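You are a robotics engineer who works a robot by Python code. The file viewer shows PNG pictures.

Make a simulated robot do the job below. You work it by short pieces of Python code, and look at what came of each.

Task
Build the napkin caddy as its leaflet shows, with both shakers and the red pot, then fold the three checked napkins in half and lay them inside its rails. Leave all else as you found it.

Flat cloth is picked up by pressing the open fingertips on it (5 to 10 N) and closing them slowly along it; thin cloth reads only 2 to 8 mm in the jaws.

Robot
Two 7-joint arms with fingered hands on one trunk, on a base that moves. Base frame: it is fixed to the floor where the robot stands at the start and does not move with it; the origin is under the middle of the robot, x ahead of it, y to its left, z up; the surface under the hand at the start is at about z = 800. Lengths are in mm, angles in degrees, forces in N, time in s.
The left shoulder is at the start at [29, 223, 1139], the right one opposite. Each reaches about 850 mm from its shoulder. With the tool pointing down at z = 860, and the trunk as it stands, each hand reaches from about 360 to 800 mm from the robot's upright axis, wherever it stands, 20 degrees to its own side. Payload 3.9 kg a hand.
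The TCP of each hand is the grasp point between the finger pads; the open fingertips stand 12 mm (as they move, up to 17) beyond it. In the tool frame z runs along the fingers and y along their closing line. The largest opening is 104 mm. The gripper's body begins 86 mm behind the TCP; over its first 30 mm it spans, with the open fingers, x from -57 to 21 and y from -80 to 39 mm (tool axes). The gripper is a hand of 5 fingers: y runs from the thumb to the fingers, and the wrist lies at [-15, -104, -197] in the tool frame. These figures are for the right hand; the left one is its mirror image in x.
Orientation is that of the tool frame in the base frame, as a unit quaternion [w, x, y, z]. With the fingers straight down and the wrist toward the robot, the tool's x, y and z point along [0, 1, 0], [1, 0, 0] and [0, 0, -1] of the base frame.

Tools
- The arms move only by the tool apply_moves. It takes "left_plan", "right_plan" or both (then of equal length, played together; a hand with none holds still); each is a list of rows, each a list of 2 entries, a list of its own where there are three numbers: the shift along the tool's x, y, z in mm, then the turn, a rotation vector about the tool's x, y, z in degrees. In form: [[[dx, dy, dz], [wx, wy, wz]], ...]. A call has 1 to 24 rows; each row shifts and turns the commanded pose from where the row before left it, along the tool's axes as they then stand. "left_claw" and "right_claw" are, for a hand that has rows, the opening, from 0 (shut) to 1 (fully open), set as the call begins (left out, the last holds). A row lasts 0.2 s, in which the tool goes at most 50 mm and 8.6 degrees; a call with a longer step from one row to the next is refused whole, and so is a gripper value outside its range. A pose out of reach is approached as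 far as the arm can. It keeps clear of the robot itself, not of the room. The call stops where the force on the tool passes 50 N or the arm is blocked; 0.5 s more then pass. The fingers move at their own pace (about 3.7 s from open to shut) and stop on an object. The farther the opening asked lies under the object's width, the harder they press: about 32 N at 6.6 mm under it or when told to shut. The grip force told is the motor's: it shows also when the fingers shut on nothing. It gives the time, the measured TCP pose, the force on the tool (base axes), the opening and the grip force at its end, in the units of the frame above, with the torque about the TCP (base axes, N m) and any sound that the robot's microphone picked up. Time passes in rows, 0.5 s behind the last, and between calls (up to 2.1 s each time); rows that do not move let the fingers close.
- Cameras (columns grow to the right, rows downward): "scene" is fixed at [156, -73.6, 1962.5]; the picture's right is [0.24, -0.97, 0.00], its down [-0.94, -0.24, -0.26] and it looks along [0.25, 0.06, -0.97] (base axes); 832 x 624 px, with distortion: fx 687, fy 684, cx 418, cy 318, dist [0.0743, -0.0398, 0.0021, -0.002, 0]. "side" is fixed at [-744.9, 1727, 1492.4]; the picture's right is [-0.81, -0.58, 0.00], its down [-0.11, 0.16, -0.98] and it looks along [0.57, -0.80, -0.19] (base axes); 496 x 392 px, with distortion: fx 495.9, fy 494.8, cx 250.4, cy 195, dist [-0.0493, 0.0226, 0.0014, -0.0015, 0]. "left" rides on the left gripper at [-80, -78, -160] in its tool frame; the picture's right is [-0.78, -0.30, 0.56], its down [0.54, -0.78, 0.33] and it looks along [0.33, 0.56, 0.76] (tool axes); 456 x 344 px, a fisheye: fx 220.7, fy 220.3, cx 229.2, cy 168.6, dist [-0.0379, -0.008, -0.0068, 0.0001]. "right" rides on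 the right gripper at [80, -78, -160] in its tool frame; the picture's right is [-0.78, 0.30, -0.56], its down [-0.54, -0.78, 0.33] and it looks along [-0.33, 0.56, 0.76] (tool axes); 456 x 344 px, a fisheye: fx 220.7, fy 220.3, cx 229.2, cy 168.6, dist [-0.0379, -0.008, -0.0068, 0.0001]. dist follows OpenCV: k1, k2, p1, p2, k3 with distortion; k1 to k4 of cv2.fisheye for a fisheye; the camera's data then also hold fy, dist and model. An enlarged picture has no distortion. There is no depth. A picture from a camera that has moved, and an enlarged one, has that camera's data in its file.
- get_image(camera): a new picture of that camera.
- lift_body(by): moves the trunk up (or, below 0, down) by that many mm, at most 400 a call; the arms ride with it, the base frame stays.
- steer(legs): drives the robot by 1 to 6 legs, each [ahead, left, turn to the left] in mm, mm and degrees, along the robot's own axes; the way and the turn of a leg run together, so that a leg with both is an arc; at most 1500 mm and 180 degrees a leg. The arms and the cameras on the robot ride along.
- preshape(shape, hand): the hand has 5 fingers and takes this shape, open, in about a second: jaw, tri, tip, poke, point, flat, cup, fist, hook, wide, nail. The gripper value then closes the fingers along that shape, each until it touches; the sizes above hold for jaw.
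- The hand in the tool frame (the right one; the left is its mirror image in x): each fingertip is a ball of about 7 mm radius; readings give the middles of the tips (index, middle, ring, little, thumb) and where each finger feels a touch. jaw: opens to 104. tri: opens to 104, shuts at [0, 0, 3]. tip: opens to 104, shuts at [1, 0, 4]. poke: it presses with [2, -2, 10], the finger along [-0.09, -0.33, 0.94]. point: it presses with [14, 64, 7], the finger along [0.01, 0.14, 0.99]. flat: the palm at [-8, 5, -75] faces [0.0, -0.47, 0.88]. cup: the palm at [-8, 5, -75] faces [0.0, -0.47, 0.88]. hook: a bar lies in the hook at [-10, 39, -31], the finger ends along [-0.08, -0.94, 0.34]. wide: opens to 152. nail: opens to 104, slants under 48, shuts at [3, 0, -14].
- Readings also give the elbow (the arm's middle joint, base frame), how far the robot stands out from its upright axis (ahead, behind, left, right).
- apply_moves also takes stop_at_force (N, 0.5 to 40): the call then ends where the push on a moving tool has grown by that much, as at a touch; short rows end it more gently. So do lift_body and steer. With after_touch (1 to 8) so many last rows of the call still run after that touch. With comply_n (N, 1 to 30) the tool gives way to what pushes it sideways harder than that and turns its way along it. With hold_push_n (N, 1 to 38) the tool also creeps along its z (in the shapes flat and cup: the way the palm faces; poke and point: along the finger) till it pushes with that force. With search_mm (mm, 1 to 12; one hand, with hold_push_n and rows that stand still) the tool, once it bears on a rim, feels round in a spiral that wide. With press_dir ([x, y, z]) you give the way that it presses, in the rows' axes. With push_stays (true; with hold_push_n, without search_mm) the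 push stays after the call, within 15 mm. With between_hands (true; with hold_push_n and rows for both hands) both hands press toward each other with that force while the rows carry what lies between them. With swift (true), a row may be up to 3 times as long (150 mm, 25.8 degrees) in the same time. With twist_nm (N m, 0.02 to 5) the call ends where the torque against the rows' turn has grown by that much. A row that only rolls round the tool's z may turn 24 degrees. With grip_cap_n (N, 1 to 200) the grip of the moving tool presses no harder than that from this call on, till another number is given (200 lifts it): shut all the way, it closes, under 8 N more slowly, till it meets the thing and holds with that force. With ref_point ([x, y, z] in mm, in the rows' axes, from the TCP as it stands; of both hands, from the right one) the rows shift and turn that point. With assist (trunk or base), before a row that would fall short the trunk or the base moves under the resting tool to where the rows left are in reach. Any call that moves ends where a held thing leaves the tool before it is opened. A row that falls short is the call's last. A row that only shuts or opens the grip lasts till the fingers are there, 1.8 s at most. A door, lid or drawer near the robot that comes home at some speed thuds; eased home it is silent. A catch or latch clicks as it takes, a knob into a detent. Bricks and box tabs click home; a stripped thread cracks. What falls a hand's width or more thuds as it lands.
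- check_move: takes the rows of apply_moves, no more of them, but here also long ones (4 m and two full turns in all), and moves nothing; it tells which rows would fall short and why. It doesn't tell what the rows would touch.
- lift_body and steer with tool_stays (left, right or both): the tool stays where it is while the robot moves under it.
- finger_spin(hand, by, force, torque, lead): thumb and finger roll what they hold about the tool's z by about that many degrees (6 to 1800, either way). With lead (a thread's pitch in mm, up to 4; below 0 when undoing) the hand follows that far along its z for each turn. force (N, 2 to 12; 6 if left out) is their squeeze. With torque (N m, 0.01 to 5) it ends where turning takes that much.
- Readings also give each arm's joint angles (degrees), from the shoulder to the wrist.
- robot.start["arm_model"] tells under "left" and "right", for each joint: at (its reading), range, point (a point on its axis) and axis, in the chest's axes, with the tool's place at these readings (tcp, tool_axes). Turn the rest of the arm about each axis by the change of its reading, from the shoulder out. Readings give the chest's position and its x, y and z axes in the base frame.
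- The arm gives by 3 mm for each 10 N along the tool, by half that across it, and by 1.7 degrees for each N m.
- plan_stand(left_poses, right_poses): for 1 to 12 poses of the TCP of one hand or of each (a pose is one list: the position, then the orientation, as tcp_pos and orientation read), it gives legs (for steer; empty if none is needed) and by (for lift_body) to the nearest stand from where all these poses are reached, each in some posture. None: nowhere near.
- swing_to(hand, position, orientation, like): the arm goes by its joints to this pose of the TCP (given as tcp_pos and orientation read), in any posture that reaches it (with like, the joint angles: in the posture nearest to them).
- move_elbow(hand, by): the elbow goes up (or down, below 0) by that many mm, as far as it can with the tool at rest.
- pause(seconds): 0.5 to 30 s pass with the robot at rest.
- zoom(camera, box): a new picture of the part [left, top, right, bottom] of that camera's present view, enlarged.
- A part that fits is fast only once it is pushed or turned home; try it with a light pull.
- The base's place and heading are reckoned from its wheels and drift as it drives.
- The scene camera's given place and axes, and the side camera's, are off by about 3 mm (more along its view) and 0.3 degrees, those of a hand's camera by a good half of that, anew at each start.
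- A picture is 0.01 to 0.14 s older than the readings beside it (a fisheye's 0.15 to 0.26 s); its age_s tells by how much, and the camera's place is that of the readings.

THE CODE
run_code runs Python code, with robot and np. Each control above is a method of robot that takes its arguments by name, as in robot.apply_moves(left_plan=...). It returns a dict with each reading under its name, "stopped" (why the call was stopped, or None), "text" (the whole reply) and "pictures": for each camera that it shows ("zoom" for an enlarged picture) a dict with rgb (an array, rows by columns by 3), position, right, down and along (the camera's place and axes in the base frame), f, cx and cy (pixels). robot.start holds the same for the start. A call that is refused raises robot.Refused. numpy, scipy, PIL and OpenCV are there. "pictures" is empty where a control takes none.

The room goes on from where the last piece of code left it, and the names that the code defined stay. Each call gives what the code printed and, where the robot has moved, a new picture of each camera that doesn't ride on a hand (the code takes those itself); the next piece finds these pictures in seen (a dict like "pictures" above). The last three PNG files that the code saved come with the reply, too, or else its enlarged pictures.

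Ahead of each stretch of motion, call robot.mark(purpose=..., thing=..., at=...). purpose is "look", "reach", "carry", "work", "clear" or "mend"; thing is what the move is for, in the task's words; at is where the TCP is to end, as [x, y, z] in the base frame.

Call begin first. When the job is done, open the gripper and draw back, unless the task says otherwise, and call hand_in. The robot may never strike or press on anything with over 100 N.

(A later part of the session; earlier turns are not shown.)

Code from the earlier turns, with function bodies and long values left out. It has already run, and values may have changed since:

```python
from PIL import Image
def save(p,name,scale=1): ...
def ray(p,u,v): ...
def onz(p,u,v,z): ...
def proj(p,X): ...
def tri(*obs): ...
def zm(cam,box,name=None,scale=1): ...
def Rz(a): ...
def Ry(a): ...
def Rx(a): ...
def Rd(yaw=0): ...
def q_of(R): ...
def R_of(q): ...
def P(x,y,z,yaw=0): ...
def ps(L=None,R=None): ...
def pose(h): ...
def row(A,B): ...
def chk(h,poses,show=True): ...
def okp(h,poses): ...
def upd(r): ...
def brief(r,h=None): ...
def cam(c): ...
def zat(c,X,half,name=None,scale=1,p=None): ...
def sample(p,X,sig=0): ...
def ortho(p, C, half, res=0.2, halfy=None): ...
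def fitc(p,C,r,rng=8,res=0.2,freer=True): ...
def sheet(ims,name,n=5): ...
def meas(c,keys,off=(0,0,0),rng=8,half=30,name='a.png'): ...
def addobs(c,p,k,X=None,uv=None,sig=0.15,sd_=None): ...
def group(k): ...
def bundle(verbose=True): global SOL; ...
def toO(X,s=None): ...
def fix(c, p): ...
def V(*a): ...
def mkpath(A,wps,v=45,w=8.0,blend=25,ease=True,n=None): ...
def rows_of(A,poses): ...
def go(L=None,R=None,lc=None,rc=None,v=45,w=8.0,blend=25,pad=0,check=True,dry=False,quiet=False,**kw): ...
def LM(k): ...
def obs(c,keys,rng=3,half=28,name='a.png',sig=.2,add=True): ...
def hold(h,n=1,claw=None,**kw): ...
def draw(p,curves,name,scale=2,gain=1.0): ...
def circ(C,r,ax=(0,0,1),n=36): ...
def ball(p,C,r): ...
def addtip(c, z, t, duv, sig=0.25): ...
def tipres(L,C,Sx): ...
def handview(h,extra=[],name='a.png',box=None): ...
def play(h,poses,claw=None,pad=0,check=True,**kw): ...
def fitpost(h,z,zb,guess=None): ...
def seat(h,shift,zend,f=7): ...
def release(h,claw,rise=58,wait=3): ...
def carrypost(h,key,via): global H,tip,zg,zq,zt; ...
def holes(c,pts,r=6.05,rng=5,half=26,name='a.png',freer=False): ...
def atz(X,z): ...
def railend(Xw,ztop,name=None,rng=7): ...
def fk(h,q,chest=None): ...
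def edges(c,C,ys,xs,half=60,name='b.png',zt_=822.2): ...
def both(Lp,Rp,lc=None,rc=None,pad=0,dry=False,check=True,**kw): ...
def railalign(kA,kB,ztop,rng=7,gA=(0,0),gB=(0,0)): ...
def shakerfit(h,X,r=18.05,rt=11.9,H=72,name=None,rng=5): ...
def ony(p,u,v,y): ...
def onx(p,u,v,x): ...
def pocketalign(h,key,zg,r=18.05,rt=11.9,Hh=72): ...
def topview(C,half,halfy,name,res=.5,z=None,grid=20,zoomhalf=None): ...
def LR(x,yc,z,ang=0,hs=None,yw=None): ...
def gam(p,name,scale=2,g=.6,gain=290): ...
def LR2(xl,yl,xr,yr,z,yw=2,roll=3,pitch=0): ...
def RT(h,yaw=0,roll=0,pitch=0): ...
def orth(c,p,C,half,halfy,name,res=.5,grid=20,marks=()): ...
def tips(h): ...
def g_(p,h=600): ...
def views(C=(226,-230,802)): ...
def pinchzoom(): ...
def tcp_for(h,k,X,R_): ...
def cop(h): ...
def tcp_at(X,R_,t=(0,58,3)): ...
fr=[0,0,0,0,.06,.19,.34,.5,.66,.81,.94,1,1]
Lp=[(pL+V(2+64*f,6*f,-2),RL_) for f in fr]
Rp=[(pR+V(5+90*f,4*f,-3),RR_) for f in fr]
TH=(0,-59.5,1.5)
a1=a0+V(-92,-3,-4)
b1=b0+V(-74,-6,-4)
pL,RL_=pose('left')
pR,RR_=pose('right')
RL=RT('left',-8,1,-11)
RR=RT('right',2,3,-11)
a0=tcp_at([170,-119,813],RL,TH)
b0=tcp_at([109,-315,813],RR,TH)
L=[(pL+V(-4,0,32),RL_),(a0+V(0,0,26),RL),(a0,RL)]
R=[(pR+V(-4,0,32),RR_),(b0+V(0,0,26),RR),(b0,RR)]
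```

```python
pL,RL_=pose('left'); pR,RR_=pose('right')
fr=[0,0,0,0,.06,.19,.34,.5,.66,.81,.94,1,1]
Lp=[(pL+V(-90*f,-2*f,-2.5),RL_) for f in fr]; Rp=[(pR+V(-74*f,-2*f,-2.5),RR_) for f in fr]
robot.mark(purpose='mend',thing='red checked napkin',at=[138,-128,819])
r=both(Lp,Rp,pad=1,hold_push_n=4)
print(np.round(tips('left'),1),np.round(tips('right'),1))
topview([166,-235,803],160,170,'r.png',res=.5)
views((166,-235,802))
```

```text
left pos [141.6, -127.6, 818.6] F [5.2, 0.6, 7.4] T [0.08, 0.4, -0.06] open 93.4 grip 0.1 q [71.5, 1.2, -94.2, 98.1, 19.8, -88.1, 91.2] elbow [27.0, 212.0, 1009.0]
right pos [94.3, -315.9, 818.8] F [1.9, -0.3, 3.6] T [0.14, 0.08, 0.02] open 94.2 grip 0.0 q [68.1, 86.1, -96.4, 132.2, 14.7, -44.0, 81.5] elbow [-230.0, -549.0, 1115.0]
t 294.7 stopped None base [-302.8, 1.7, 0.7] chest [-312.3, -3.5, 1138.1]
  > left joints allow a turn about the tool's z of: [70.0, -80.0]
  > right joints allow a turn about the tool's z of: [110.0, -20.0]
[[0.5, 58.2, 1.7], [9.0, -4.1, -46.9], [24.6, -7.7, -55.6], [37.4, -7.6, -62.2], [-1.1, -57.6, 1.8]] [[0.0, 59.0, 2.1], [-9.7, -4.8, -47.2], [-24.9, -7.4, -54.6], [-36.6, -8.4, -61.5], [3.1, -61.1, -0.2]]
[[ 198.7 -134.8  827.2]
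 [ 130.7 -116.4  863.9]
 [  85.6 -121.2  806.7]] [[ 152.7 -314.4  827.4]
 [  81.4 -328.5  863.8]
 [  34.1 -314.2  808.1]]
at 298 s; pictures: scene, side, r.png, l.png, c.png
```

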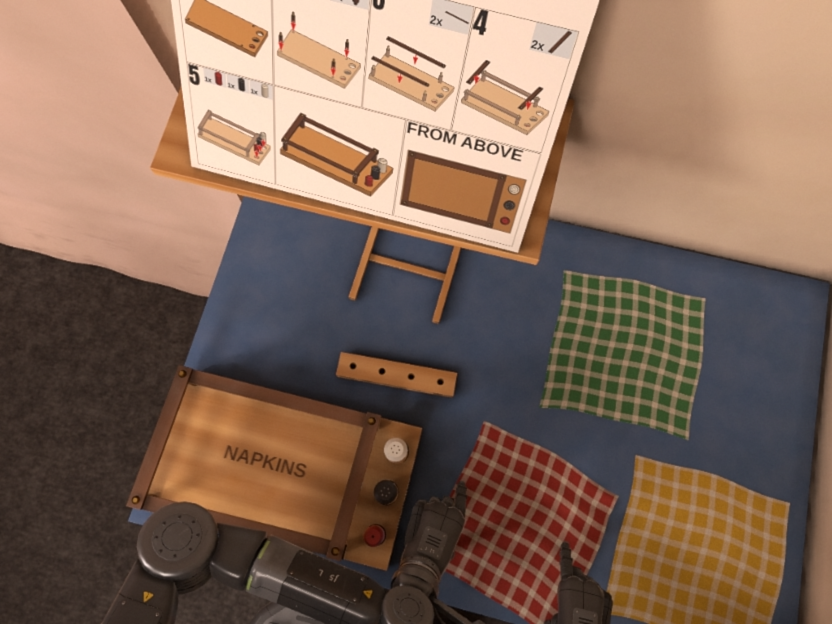

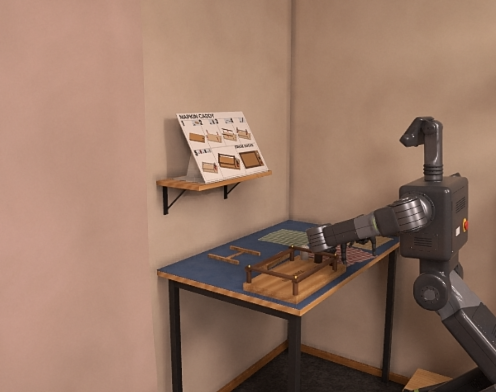

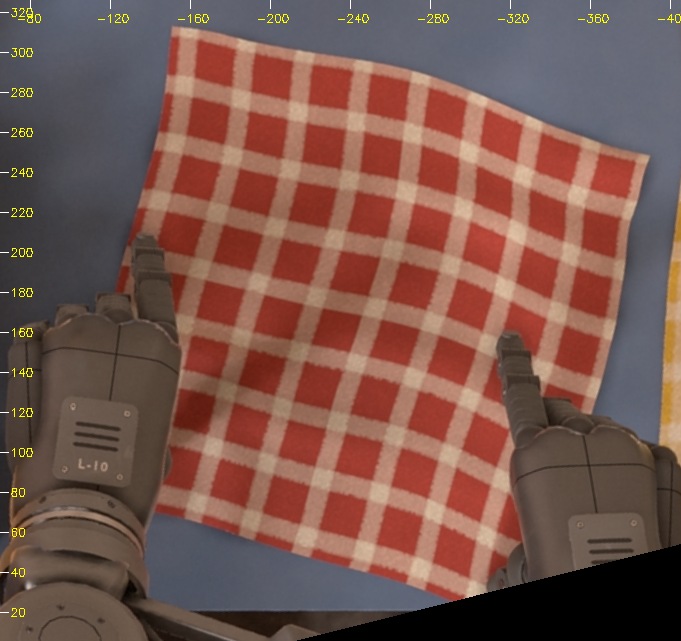

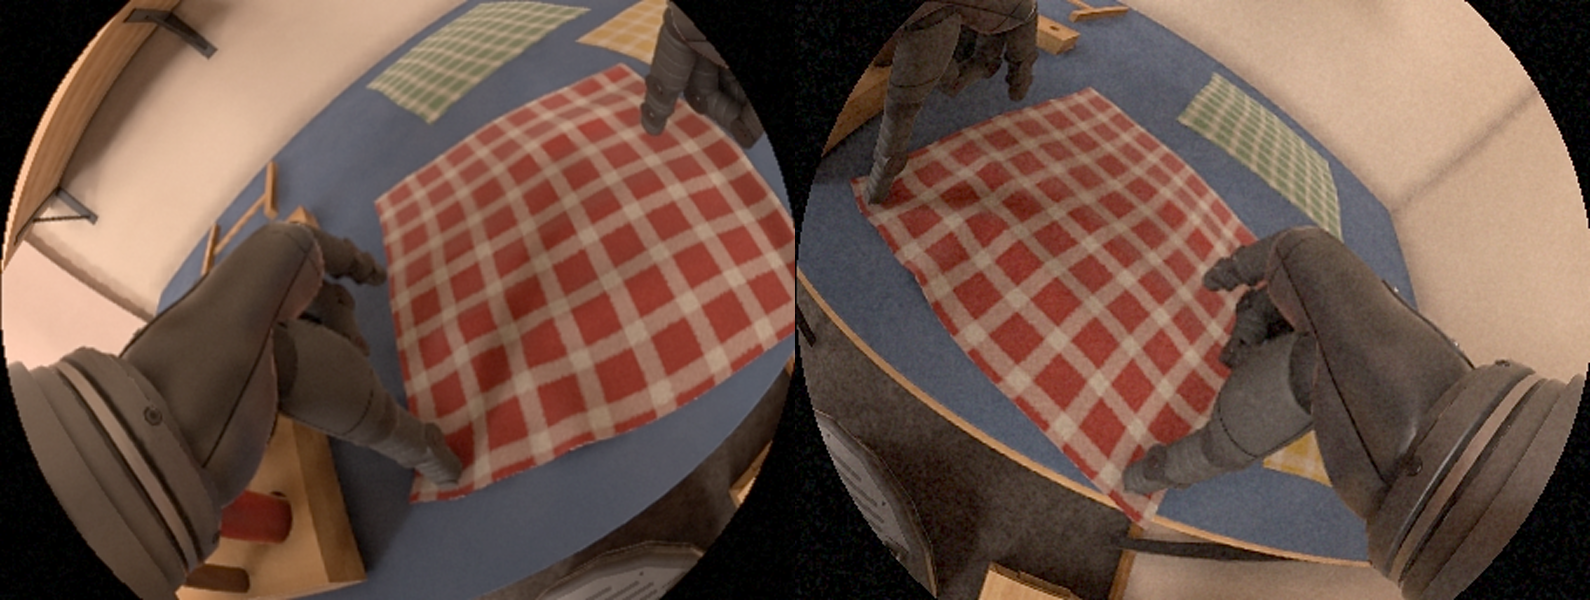

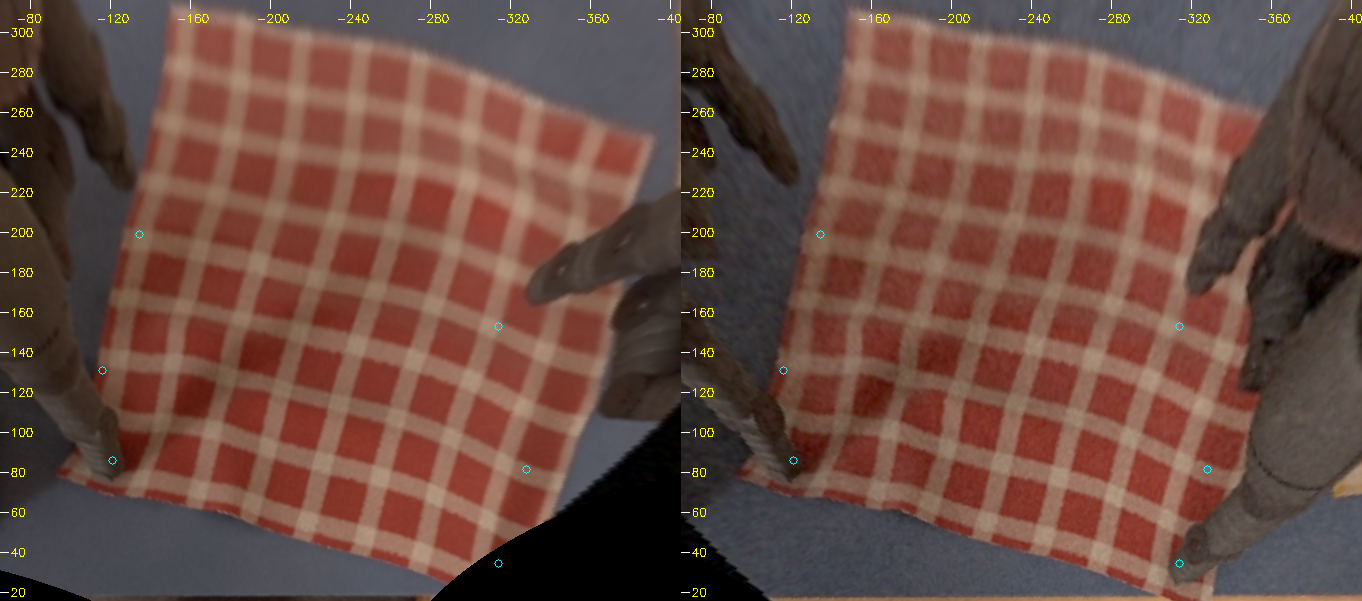

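```python
pL,RL_=pose('left'); pR,RR_=pose('right')
RL=RT('left',-15-2,3,6); RR=RT('right',-15+2,3,6)
IX=(0,58.5,2.3)
a0=tcp_at([212,-155.5,812],RL,IX); b0=tcp_at([159.5,-351.5,812],RR,IX)
print(a0,b0,np.linalg.norm(a0+RL@V(-80,-78,-160)-b0-RR@V(80,-78,-160)))
u=V(np.cos(np.radians(-15)),np.sin(np.radians(-15)),0)
L=[(pL+V(1,0,14),RL_),(a0+V(0,0,12),RL),(a0,RL)]
R=[(pR+V(1,0,14),RR_),(b0+V(0,0,12),RR),(b0,RR)]
go(L=L+[(a0-26*u,RL)],R=R+[(b0-26*u,RR)],v=22,dry=True)
```

```text
[ 156.72 -138.14  820.39] [ 102.95 -338.9   820.39] 69.8947634529346
CHECK 7 every row is in reach
left fingertips at the last pose, as now bent (base frame): [[185.0, -150.0, 809.0], [133.0, -121.0, 863.0], [136.0, -105.0, 871.0], [139.0, -93.0, 877.0], [72.0, -114.0, 822.0]]
right fingertips at the last pose, as now bent (base frame): [[134.0, -345.0, 810.0], [75.0, -344.0, 865.0], [69.0, -359.0, 872.0], [66.0, -370.0, 878.0], [20.0, -318.0, 824.0]]
at 300 s; pictures: scene, side
```

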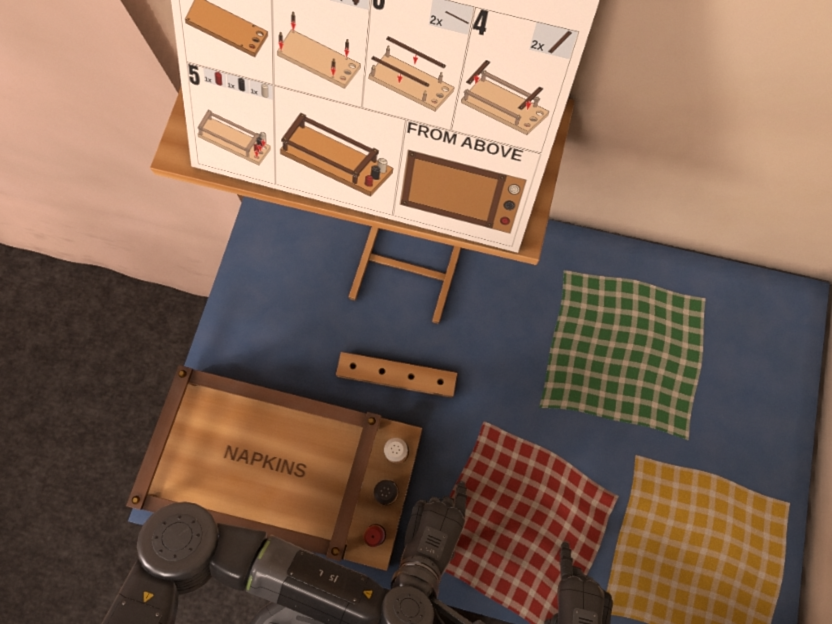

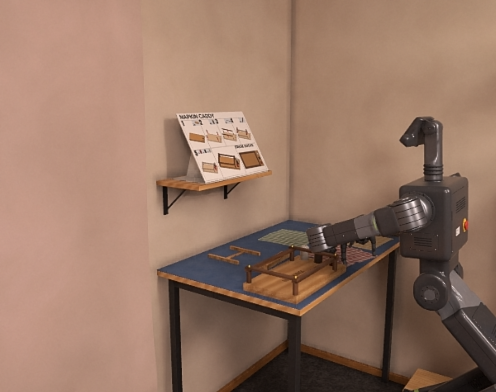

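```python
robot.mark(purpose='reach',thing='red checked napkin',at=list(np.round(a0)))
r=go(L=L,R=R,v=22,blend=8,pad=2)
print(np.round(tips('left'),1),np.round(tips('right'),1))
views((166,-240,802))
```

```text
left pos [154.4, -139.0, 817.0] F [0.5, 0.0, 0.1] T [0.01, 0.08, -0.01] open 95.4 grip 0.1 q [73.3, 1.0, -86.4, 86.9, 40.8, -77.6, 70.7] elbow [31.0, 211.0, 1021.0]
right pos [102.3, -339.4, 818.7] F [-0.3, 0.0, 0.4] T [0.03, -0.02, 0.01] open 98.6 grip 0.1 q [73.8, 80.5, -91.1, 125.0, 45.0, -59.4, 72.7] elbow [-198.0, -543.0, 1110.0]
t 303.5 stopped None base [-302.7, 1.6, 0.8] chest [-312.0, -4.1, 1138.1]
  > left joints allow a turn about the tool's z of: [120.0, -60.0]
  > right joints allow a turn about the tool's z of: [110.0, -220.0]
[[ 209.6 -155.9  809.5]
 [ 158.3 -128.3  863.6]
 [  97.2 -121.1  822.6]] [[ 159.4 -351.9  810.7]
 [  99.6 -351.3  865.6]
 [  44.3 -327.5  822.9]]
at 305 s; pictures: scene, side, l.png, c.png
```

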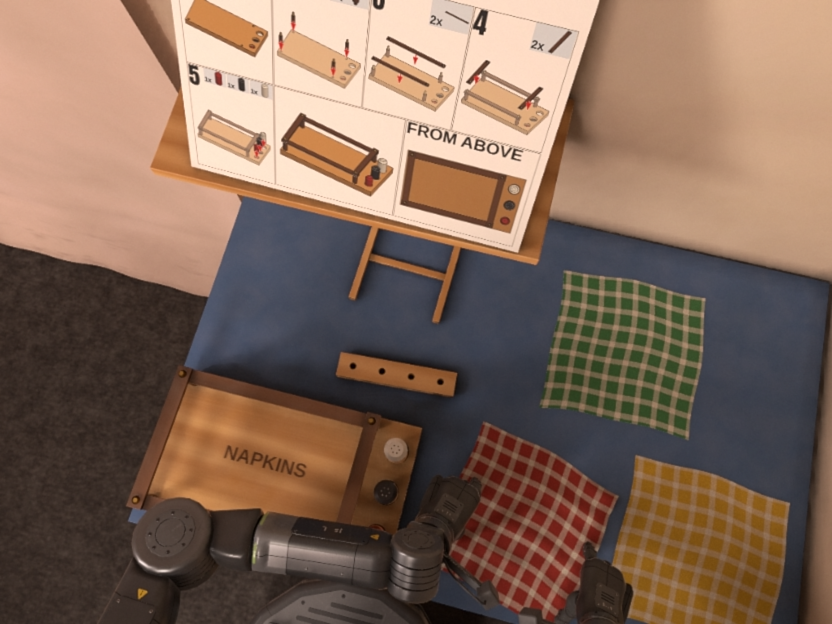

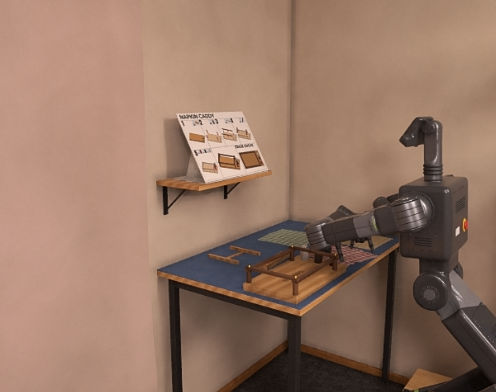

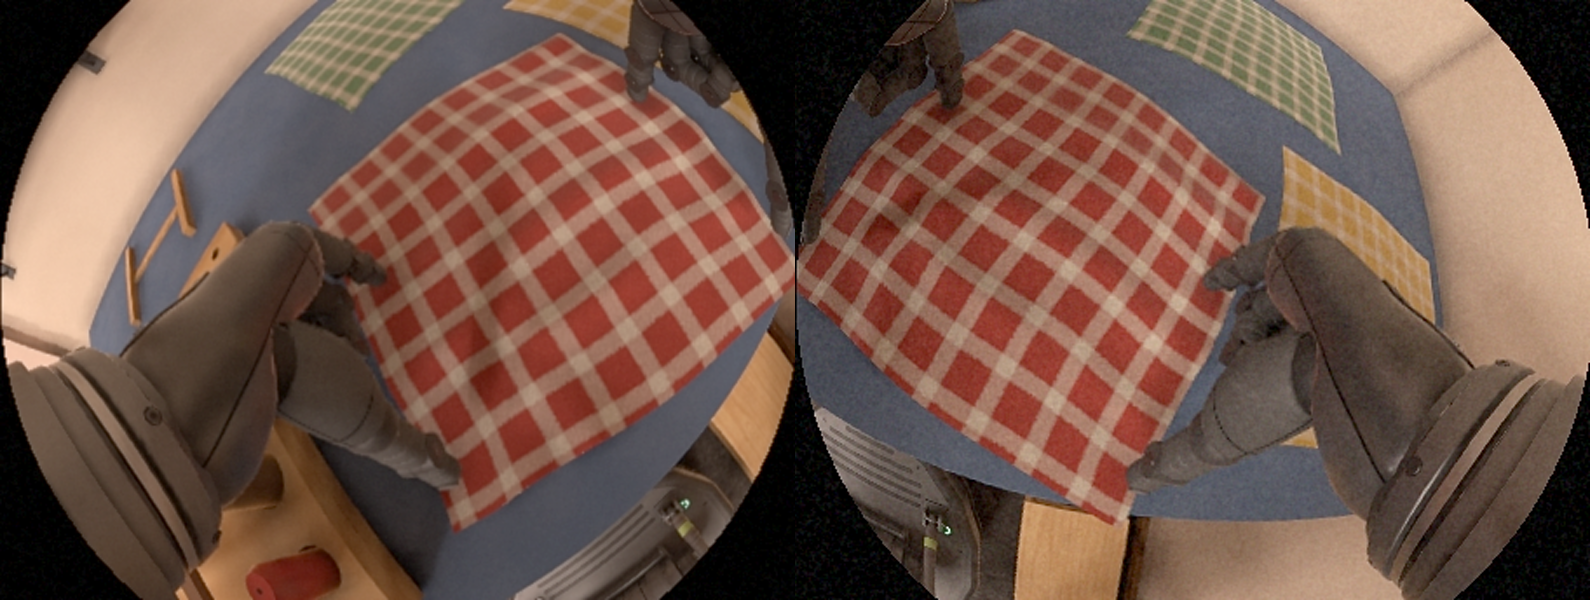

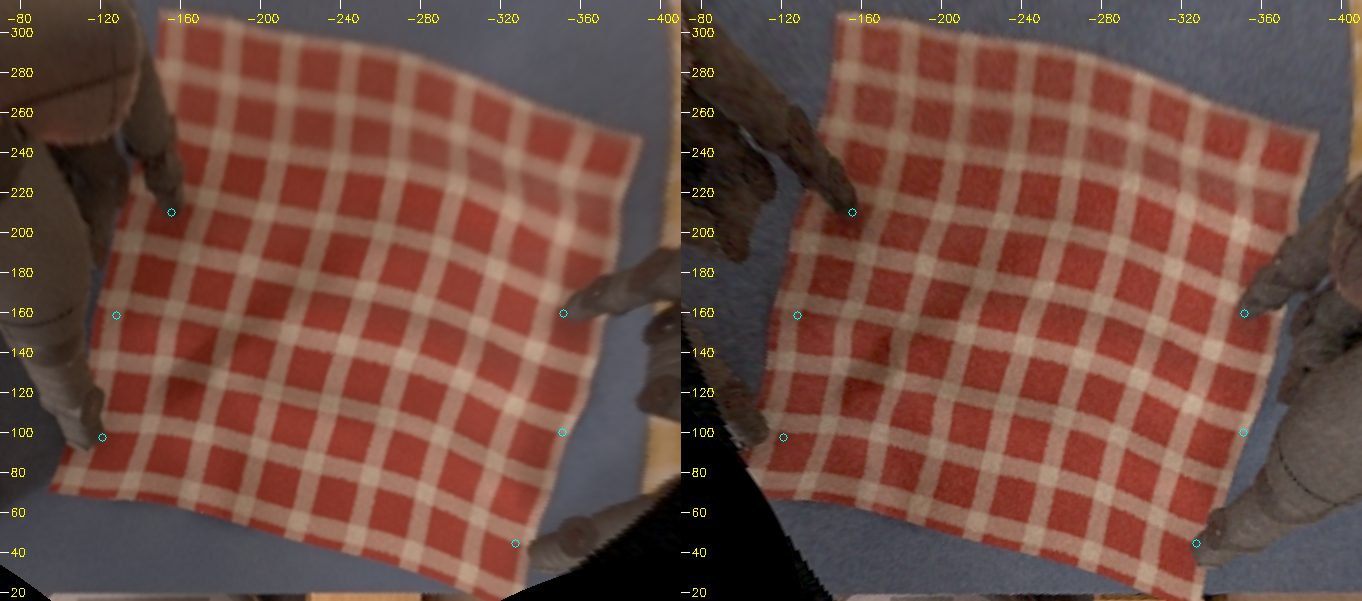

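```python
pL,RL_=pose('left'); pR,RR_=pose('right')
fr=[0,0,0,0,.15,.4,.65,.88,1,1]
Lp=[(pL+u*(3-27*f)+V(0,0,-1),RL_) for f in fr]; Rp=[(pR+u*(-27*f)+V(0,0,-1.5),RR_) for f in fr]
robot.mark(purpose='work',thing='red checked napkin',at=list(np.round(pL-u*24)))
r=both(Lp,Rp,pad=1,hold_push_n=4)
print(np.round(tips('left'),1),np.round(tips('right'),1))
views((156,-240,802)); topview([156,-235,803],160,170,'r.png',res=.5)
```

```text
left pos [131.9, -133.2, 814.0] F [2.7, -1.0, 4.3] T [-0.1, -0.17, -0.06] open 102.1 grip 0.0 q [71.8, 2.6, -87.1, 92.7, 38.3, -80.0, 74.0] elbow [29.0, 220.0, 1013.0]
right pos [77.4, -332.1, 815.7] F [3.1, -0.7, 5.3] T [-0.02, -0.33, 0.02] open 96.3 grip 0.1 q [71.4, 83.0, -91.6, 130.1, 40.2, -59.8, 76.9] elbow [-212.0, -546.0, 1113.0]
t 309.0 stopped None base [-302.7, 1.6, 0.8] chest [-312.3, -3.9, 1138.2]
  > left joints allow a turn about the tool's z of: [130.0, -80.0]
  > right joints allow a turn about the tool's z of: [110.0, -220.0]
[[0.3, 60.0, 1.7], [9.0, -4.1, -46.9], [24.6, -7.7, -55.6], [37.4, -7.6, -62.2], [0.0, -60.2, 0.4]] [[-0.4, 52.1, 4.1], [-9.7, -4.8, -47.2], [-24.9, -7.4, -54.6], [-36.6, -8.4, -61.5], [-1.0, -59.3, 1.7]]
[[ 188.8 -150.8  806.9]
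 [ 135.4 -122.4  860.6]
 [  74.6 -115.3  819. ]] [[ 127.7 -343.5  807.1]
 [  74.  -343.8  862.6]
 [  19.4 -320.1  819.1]]
at 313 s; pictures: scene, side, l.png, c.png, r.png
```

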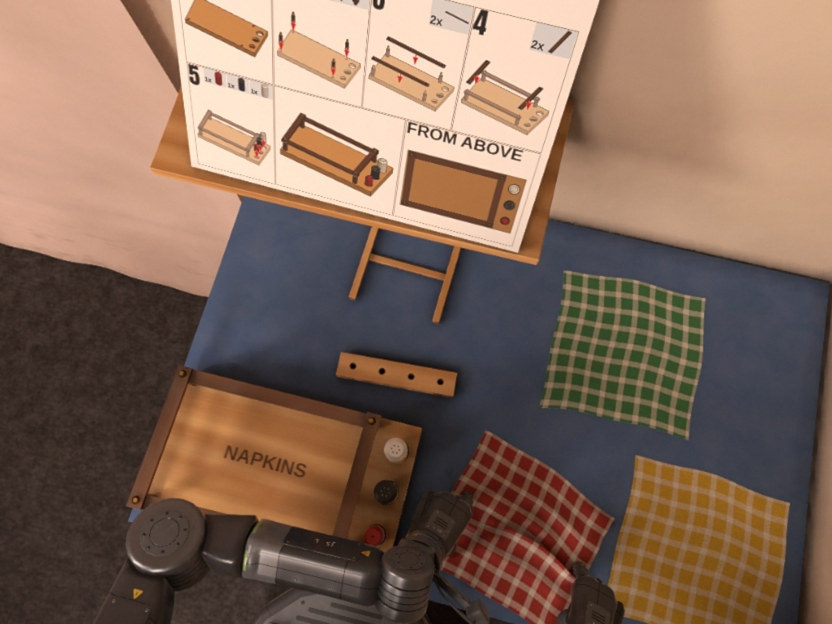

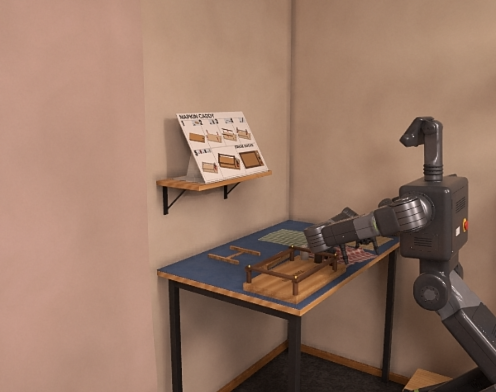

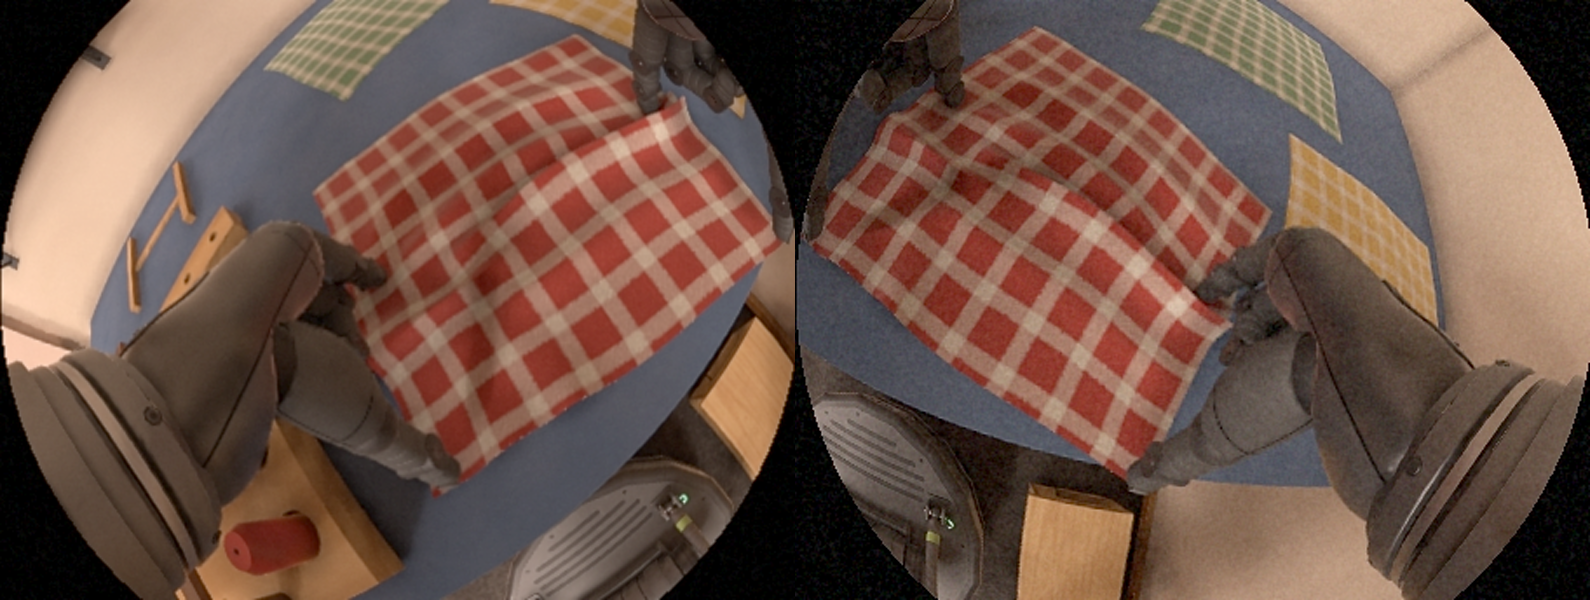

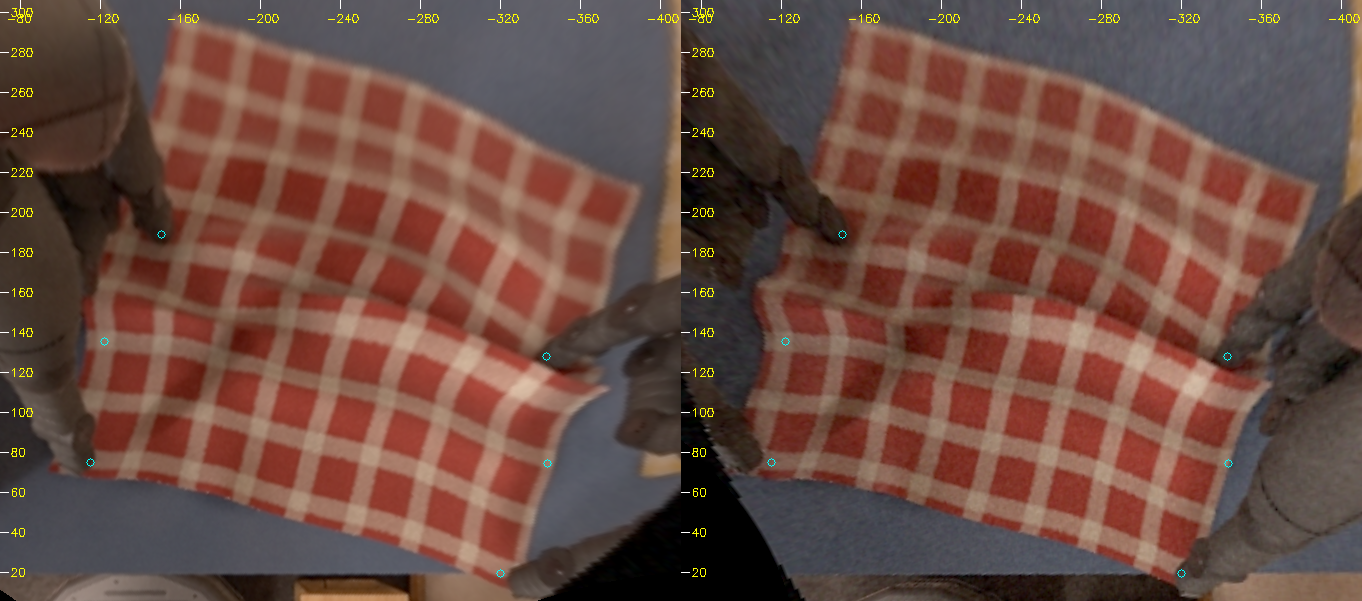

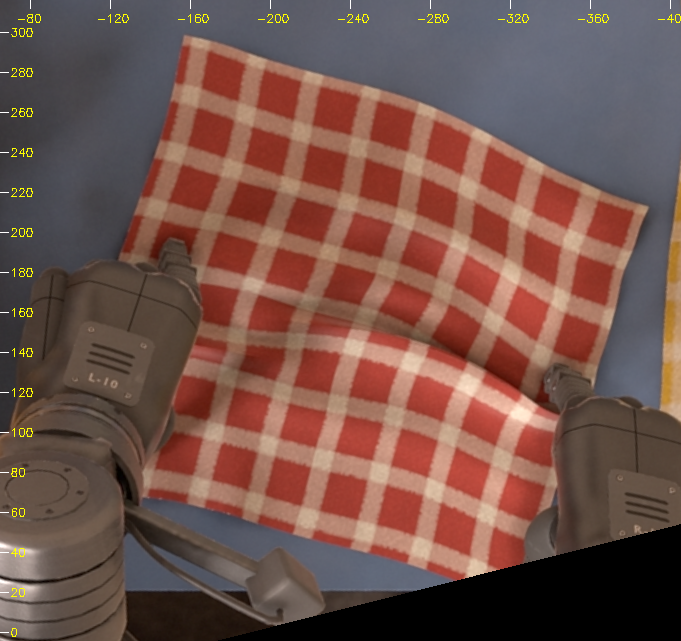

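```python
P=V(112,-340,815)
za=zat('left',P,38); zb=zat('right',P,60); 
print(za['rgb'].shape,zb['rgb'].shape)
Image.fromarray(np.clip((za['rgb']/255)**.7*285,0,255).astype('uint8')).save('l.png');Image.fromarray(np.clip((zb['rgb']/255)**.7*285,0,255).astype('uint8')).save('r.png')
zc=zat('right',V(165,-140,812),40)
Image.fromarray(np.clip((zc['rgb']/255)**.7*285,0,255).astype('uint8')).save('c.png')
```

```text
(456, 456, 3) (456, 456, 3)
at 318 s; pictures: l.png, r.png, c.png
```

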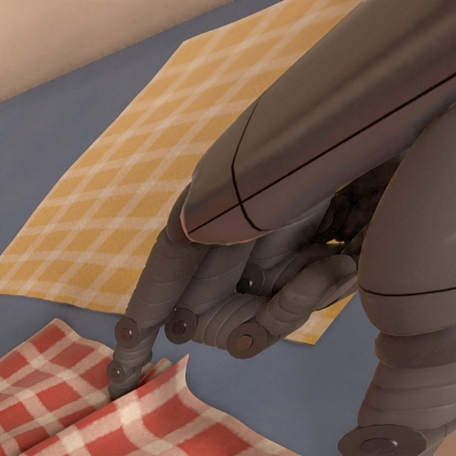

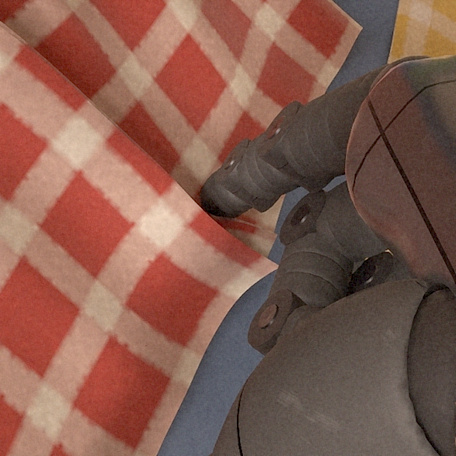

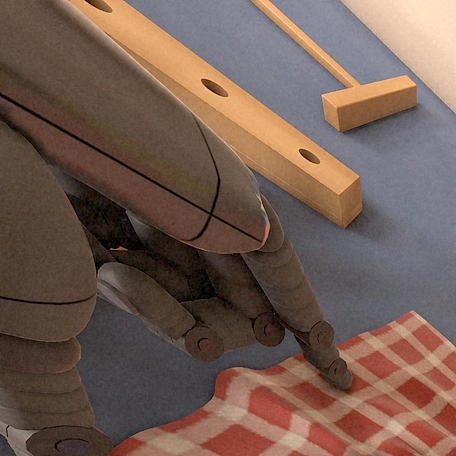

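```python
fa=fix('left',za);fb=fix('right',zb)
print('end',tri((fa,188,354),(fb,277,265)))
print('cross',tri((fa,128,412),(fb,161,222)))
print('edge foot',tri((fa,196,393),(fb,228,300)))
```

```text
end (array([ 102.6, -351.3,  825.2]), [0.4, 0.4])
cross (array([ 107.8, -322.1,  814.2]), [0.2, 0.2])
edge foot (array([  90.5, -343. ,  815. ]), [3.0, 3.0])
at 318 s; pictures: none, as the robot has not moved
```

```python
pR,RR_=pose('right')
RR=RT('right',-15+1,2,0)
b=V(107.5,-338,815.5)
robot.mark(purpose='reach',thing='red checked napkin',at=list(b))
r=play('right',[(pR+u*3+V(0,0,5),RR_),((pR+b)/2+V(0,0,5),RT('right',-13.5,2.5,3)),(b+V(0,0,2),RR),(b,RR)])
print(np.round(tips('right'),1))
r=hold('right',2,claw=.3,grip_cap_n=8)
print(np.round(tips('right'),1))
views((156,-240,802))
def z2(h,name='r.png',hw=45):
    o='left' if h=='right' else 'right'
    ims=[]
    for c in (h,o):
        p=cam(c);uu,vv=proj(p,pose(h)[0])[0];H,W=p['rgb'].shape[:2];w=hw if c==h else 34
        l=int(min(max(uu-w,0),W-2*w));t=int(min(max(vv-w,0),H-2*w))
        ims.append(g_(zm(c,[l,t,l+2*w,t+2*w]),560))
    im=np.hstack(ims)
    if name: Image.fromarray(im).save(name)
    return im
z2('right');
```

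```text
right pos [105.3, -337.5, 812.8] F [-0.4, -0.5, -0.1] T [0.1, -0.07, 0.04] open 99.2 grip 0.0 q [70.3, 80.0, -91.0, 127.1, 34.5, -60.1, 80.2] elbow [-197.0, -542.0, 1105.0]
t 320.0 stopped None base [-302.7, 1.6, 0.8] chest [-312.7, -3.9, 1138.1]
  > right joints allow a turn about the tool's z of: [110.0, -40.0]
[[0.4, 58.8, 1.9], [-9.7, -4.8, -47.2], [-24.9, -7.4, -54.6], [-36.6, -8.4, -61.5], [-1.0, -59.3, 1.7]]
[[ 162.5 -351.2  810.1]
 [  98.6 -347.5  859.7]
 [  47.5 -324.2  811.9]]
right pos [104.9, -337.5, 812.6] F [-0.4, -0.4, 0.0] T [0.08, -0.06, 0.03] open 24.9 grip 2.5 q [70.3, 80.0, -91.0, 127.1, 34.5, -60.1, 80.2] elbow [-197.0, -542.0, 1105.0]
t 322.0 stopped None base [-302.7, 1.6, 0.8] chest [-312.8, -3.8, 1138.1]
  > right joints allow a turn about the tool's z of: [110.0, -40.0]
[[0.8, 14.0, 2.2], [-7.9, -4.3, -54.9], [-23.9, -7.0, -62.4], [-36.4, -8.3, -67.4], [1.2, -13.7, 1.6]]
[[ 118.7 -340.   810.2]
 [  99.1 -346.1  867.3]
 [  91.9 -333.   811.2]]
at 323 s; pictures: scene, side, l.png, c.png, r.png
```

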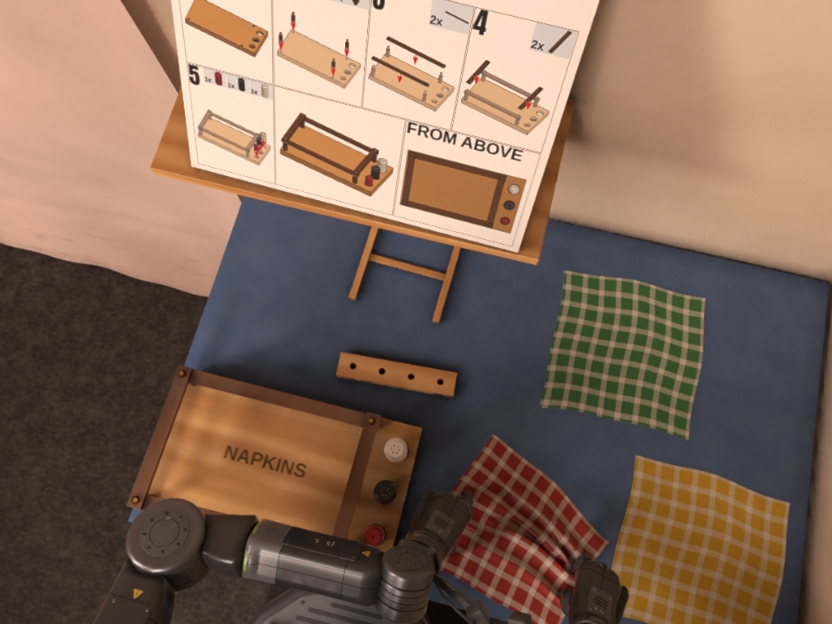

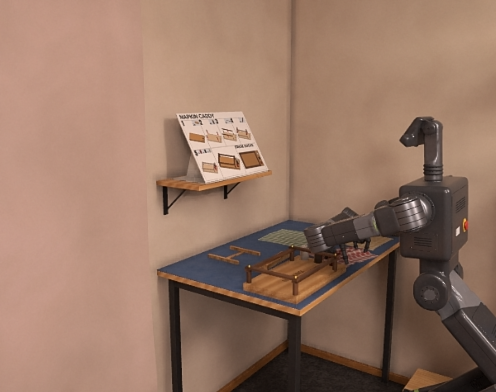

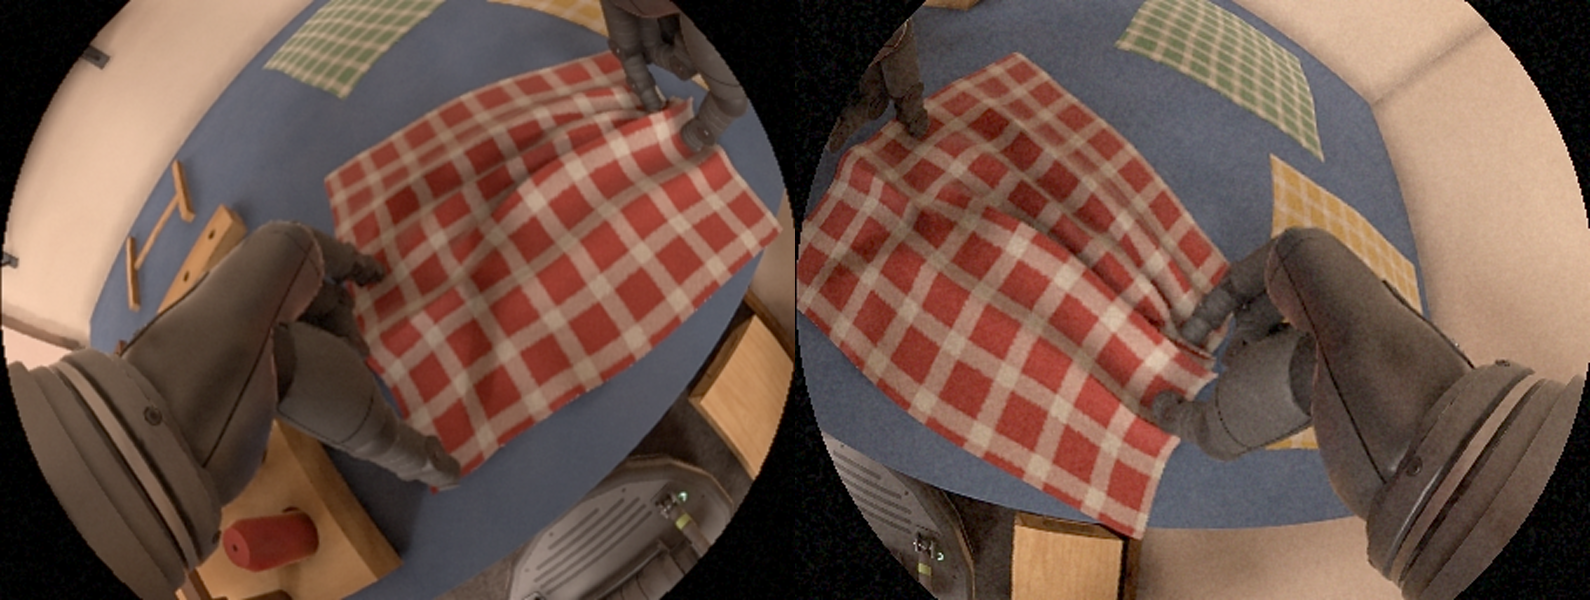

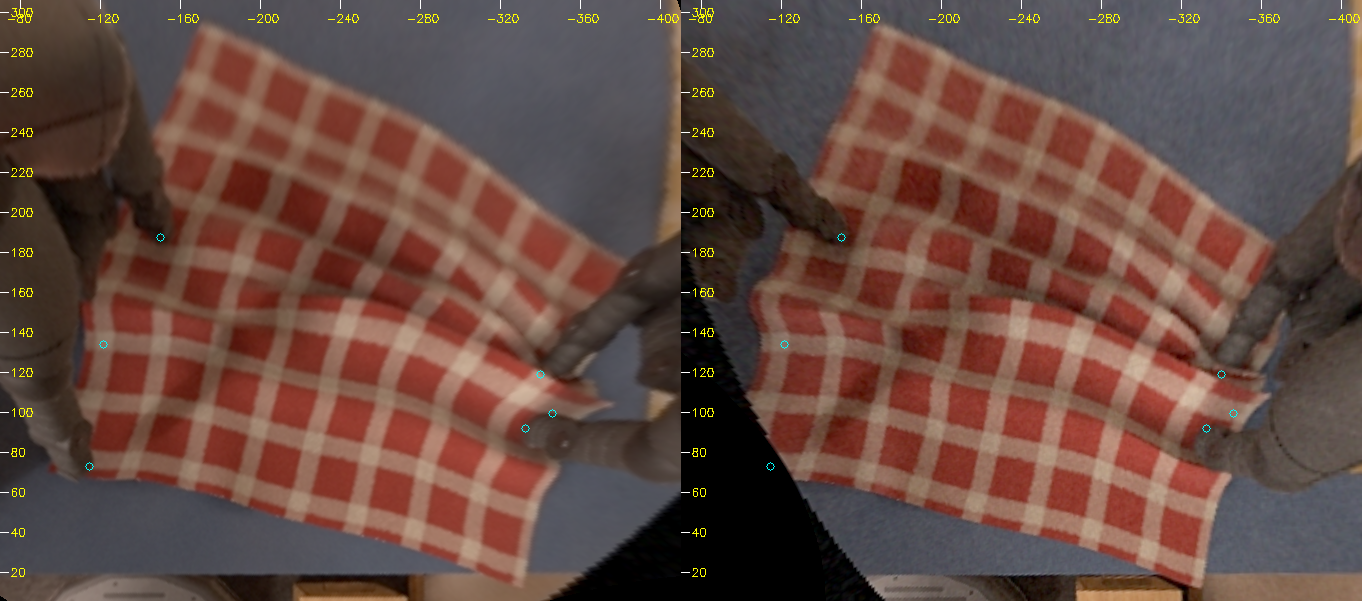

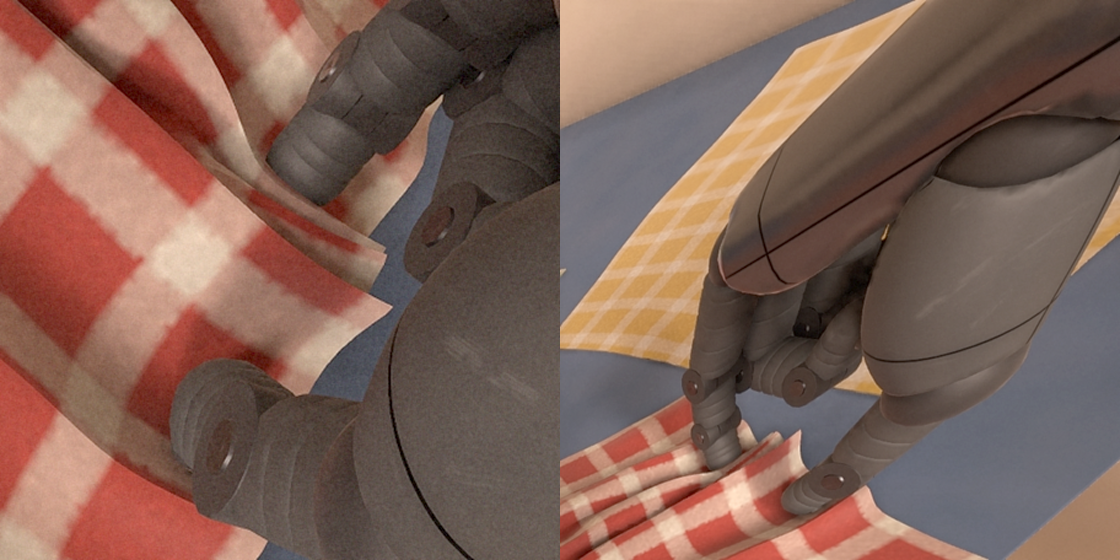

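```python
r=hold('right',4,claw=0,grip_cap_n=8)
print(np.round(tips('right'),1))
z2('right','c.png')
pR,RR_=pose('right')
robot.mark(purpose='carry',thing='red checked napkin',at=list(np.round(pR+V(0,0,36))))
r=play('right',[(pR+V(0,0,z),RR_) for z in (4,12,22,31,36)],pad=2)
pl=cam('left'); pr=cam('right')
Image.fromarray(np.hstack([g_(pl,600),g_(pr,600)])).save('l.png')
z2('right');
```

```text
right pos [105.5, -337.4, 814.2] F [0.6, -0.7, 3.3] T [0.07, -0.09, 0.01] open 0.0 grip 8.1 q [70.4, 80.1, -90.9, 127.2, 34.6, -60.1, 80.2] elbow [-197.0, -543.0, 1105.0]
t 325.8 stopped None base [-302.7, 1.6, 0.8] chest [-312.9, -3.7, 1138.1]
  > right joints allow a turn about the tool's z of: [110.0, -40.0]
[[1.4, 7.2, 5.7], [-8.6, -2.7, -58.2], [-25.5, -6.3, -64.9], [-36.7, -4.8, -71.1], [0.1, -7.8, 4.3]]
[[ 112.8 -337.5  808.5]
 [ 101.  -347.4  872.1]
 [  97.9 -335.3  810. ]]
right pos [105.1, -337.7, 849.2] F [-0.1, -0.1, -0.5] T [0.08, -0.07, 0.02] open 0.0 grip 8.2 q [73.7, 82.0, -87.5, 129.7, 41.1, -63.6, 76.1] elbow [-205.0, -545.0, 1114.0]
t 327.6 stopped None base [-302.7, 1.6, 0.8] chest [-312.8, -3.8, 1138.1]
  > right joints allow a turn about the tool's z of: [100.0, -230.0]
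[[1.4, 7.2, 5.7], [-8.8, -1.8, -59.6], [-25.0, -4.3, -65.7], [-36.1, -5.1, -71.0], [0.1, -7.8, 4.3]]
at 328 s; pictures: scene, side, c.png, l.png, r.png
```

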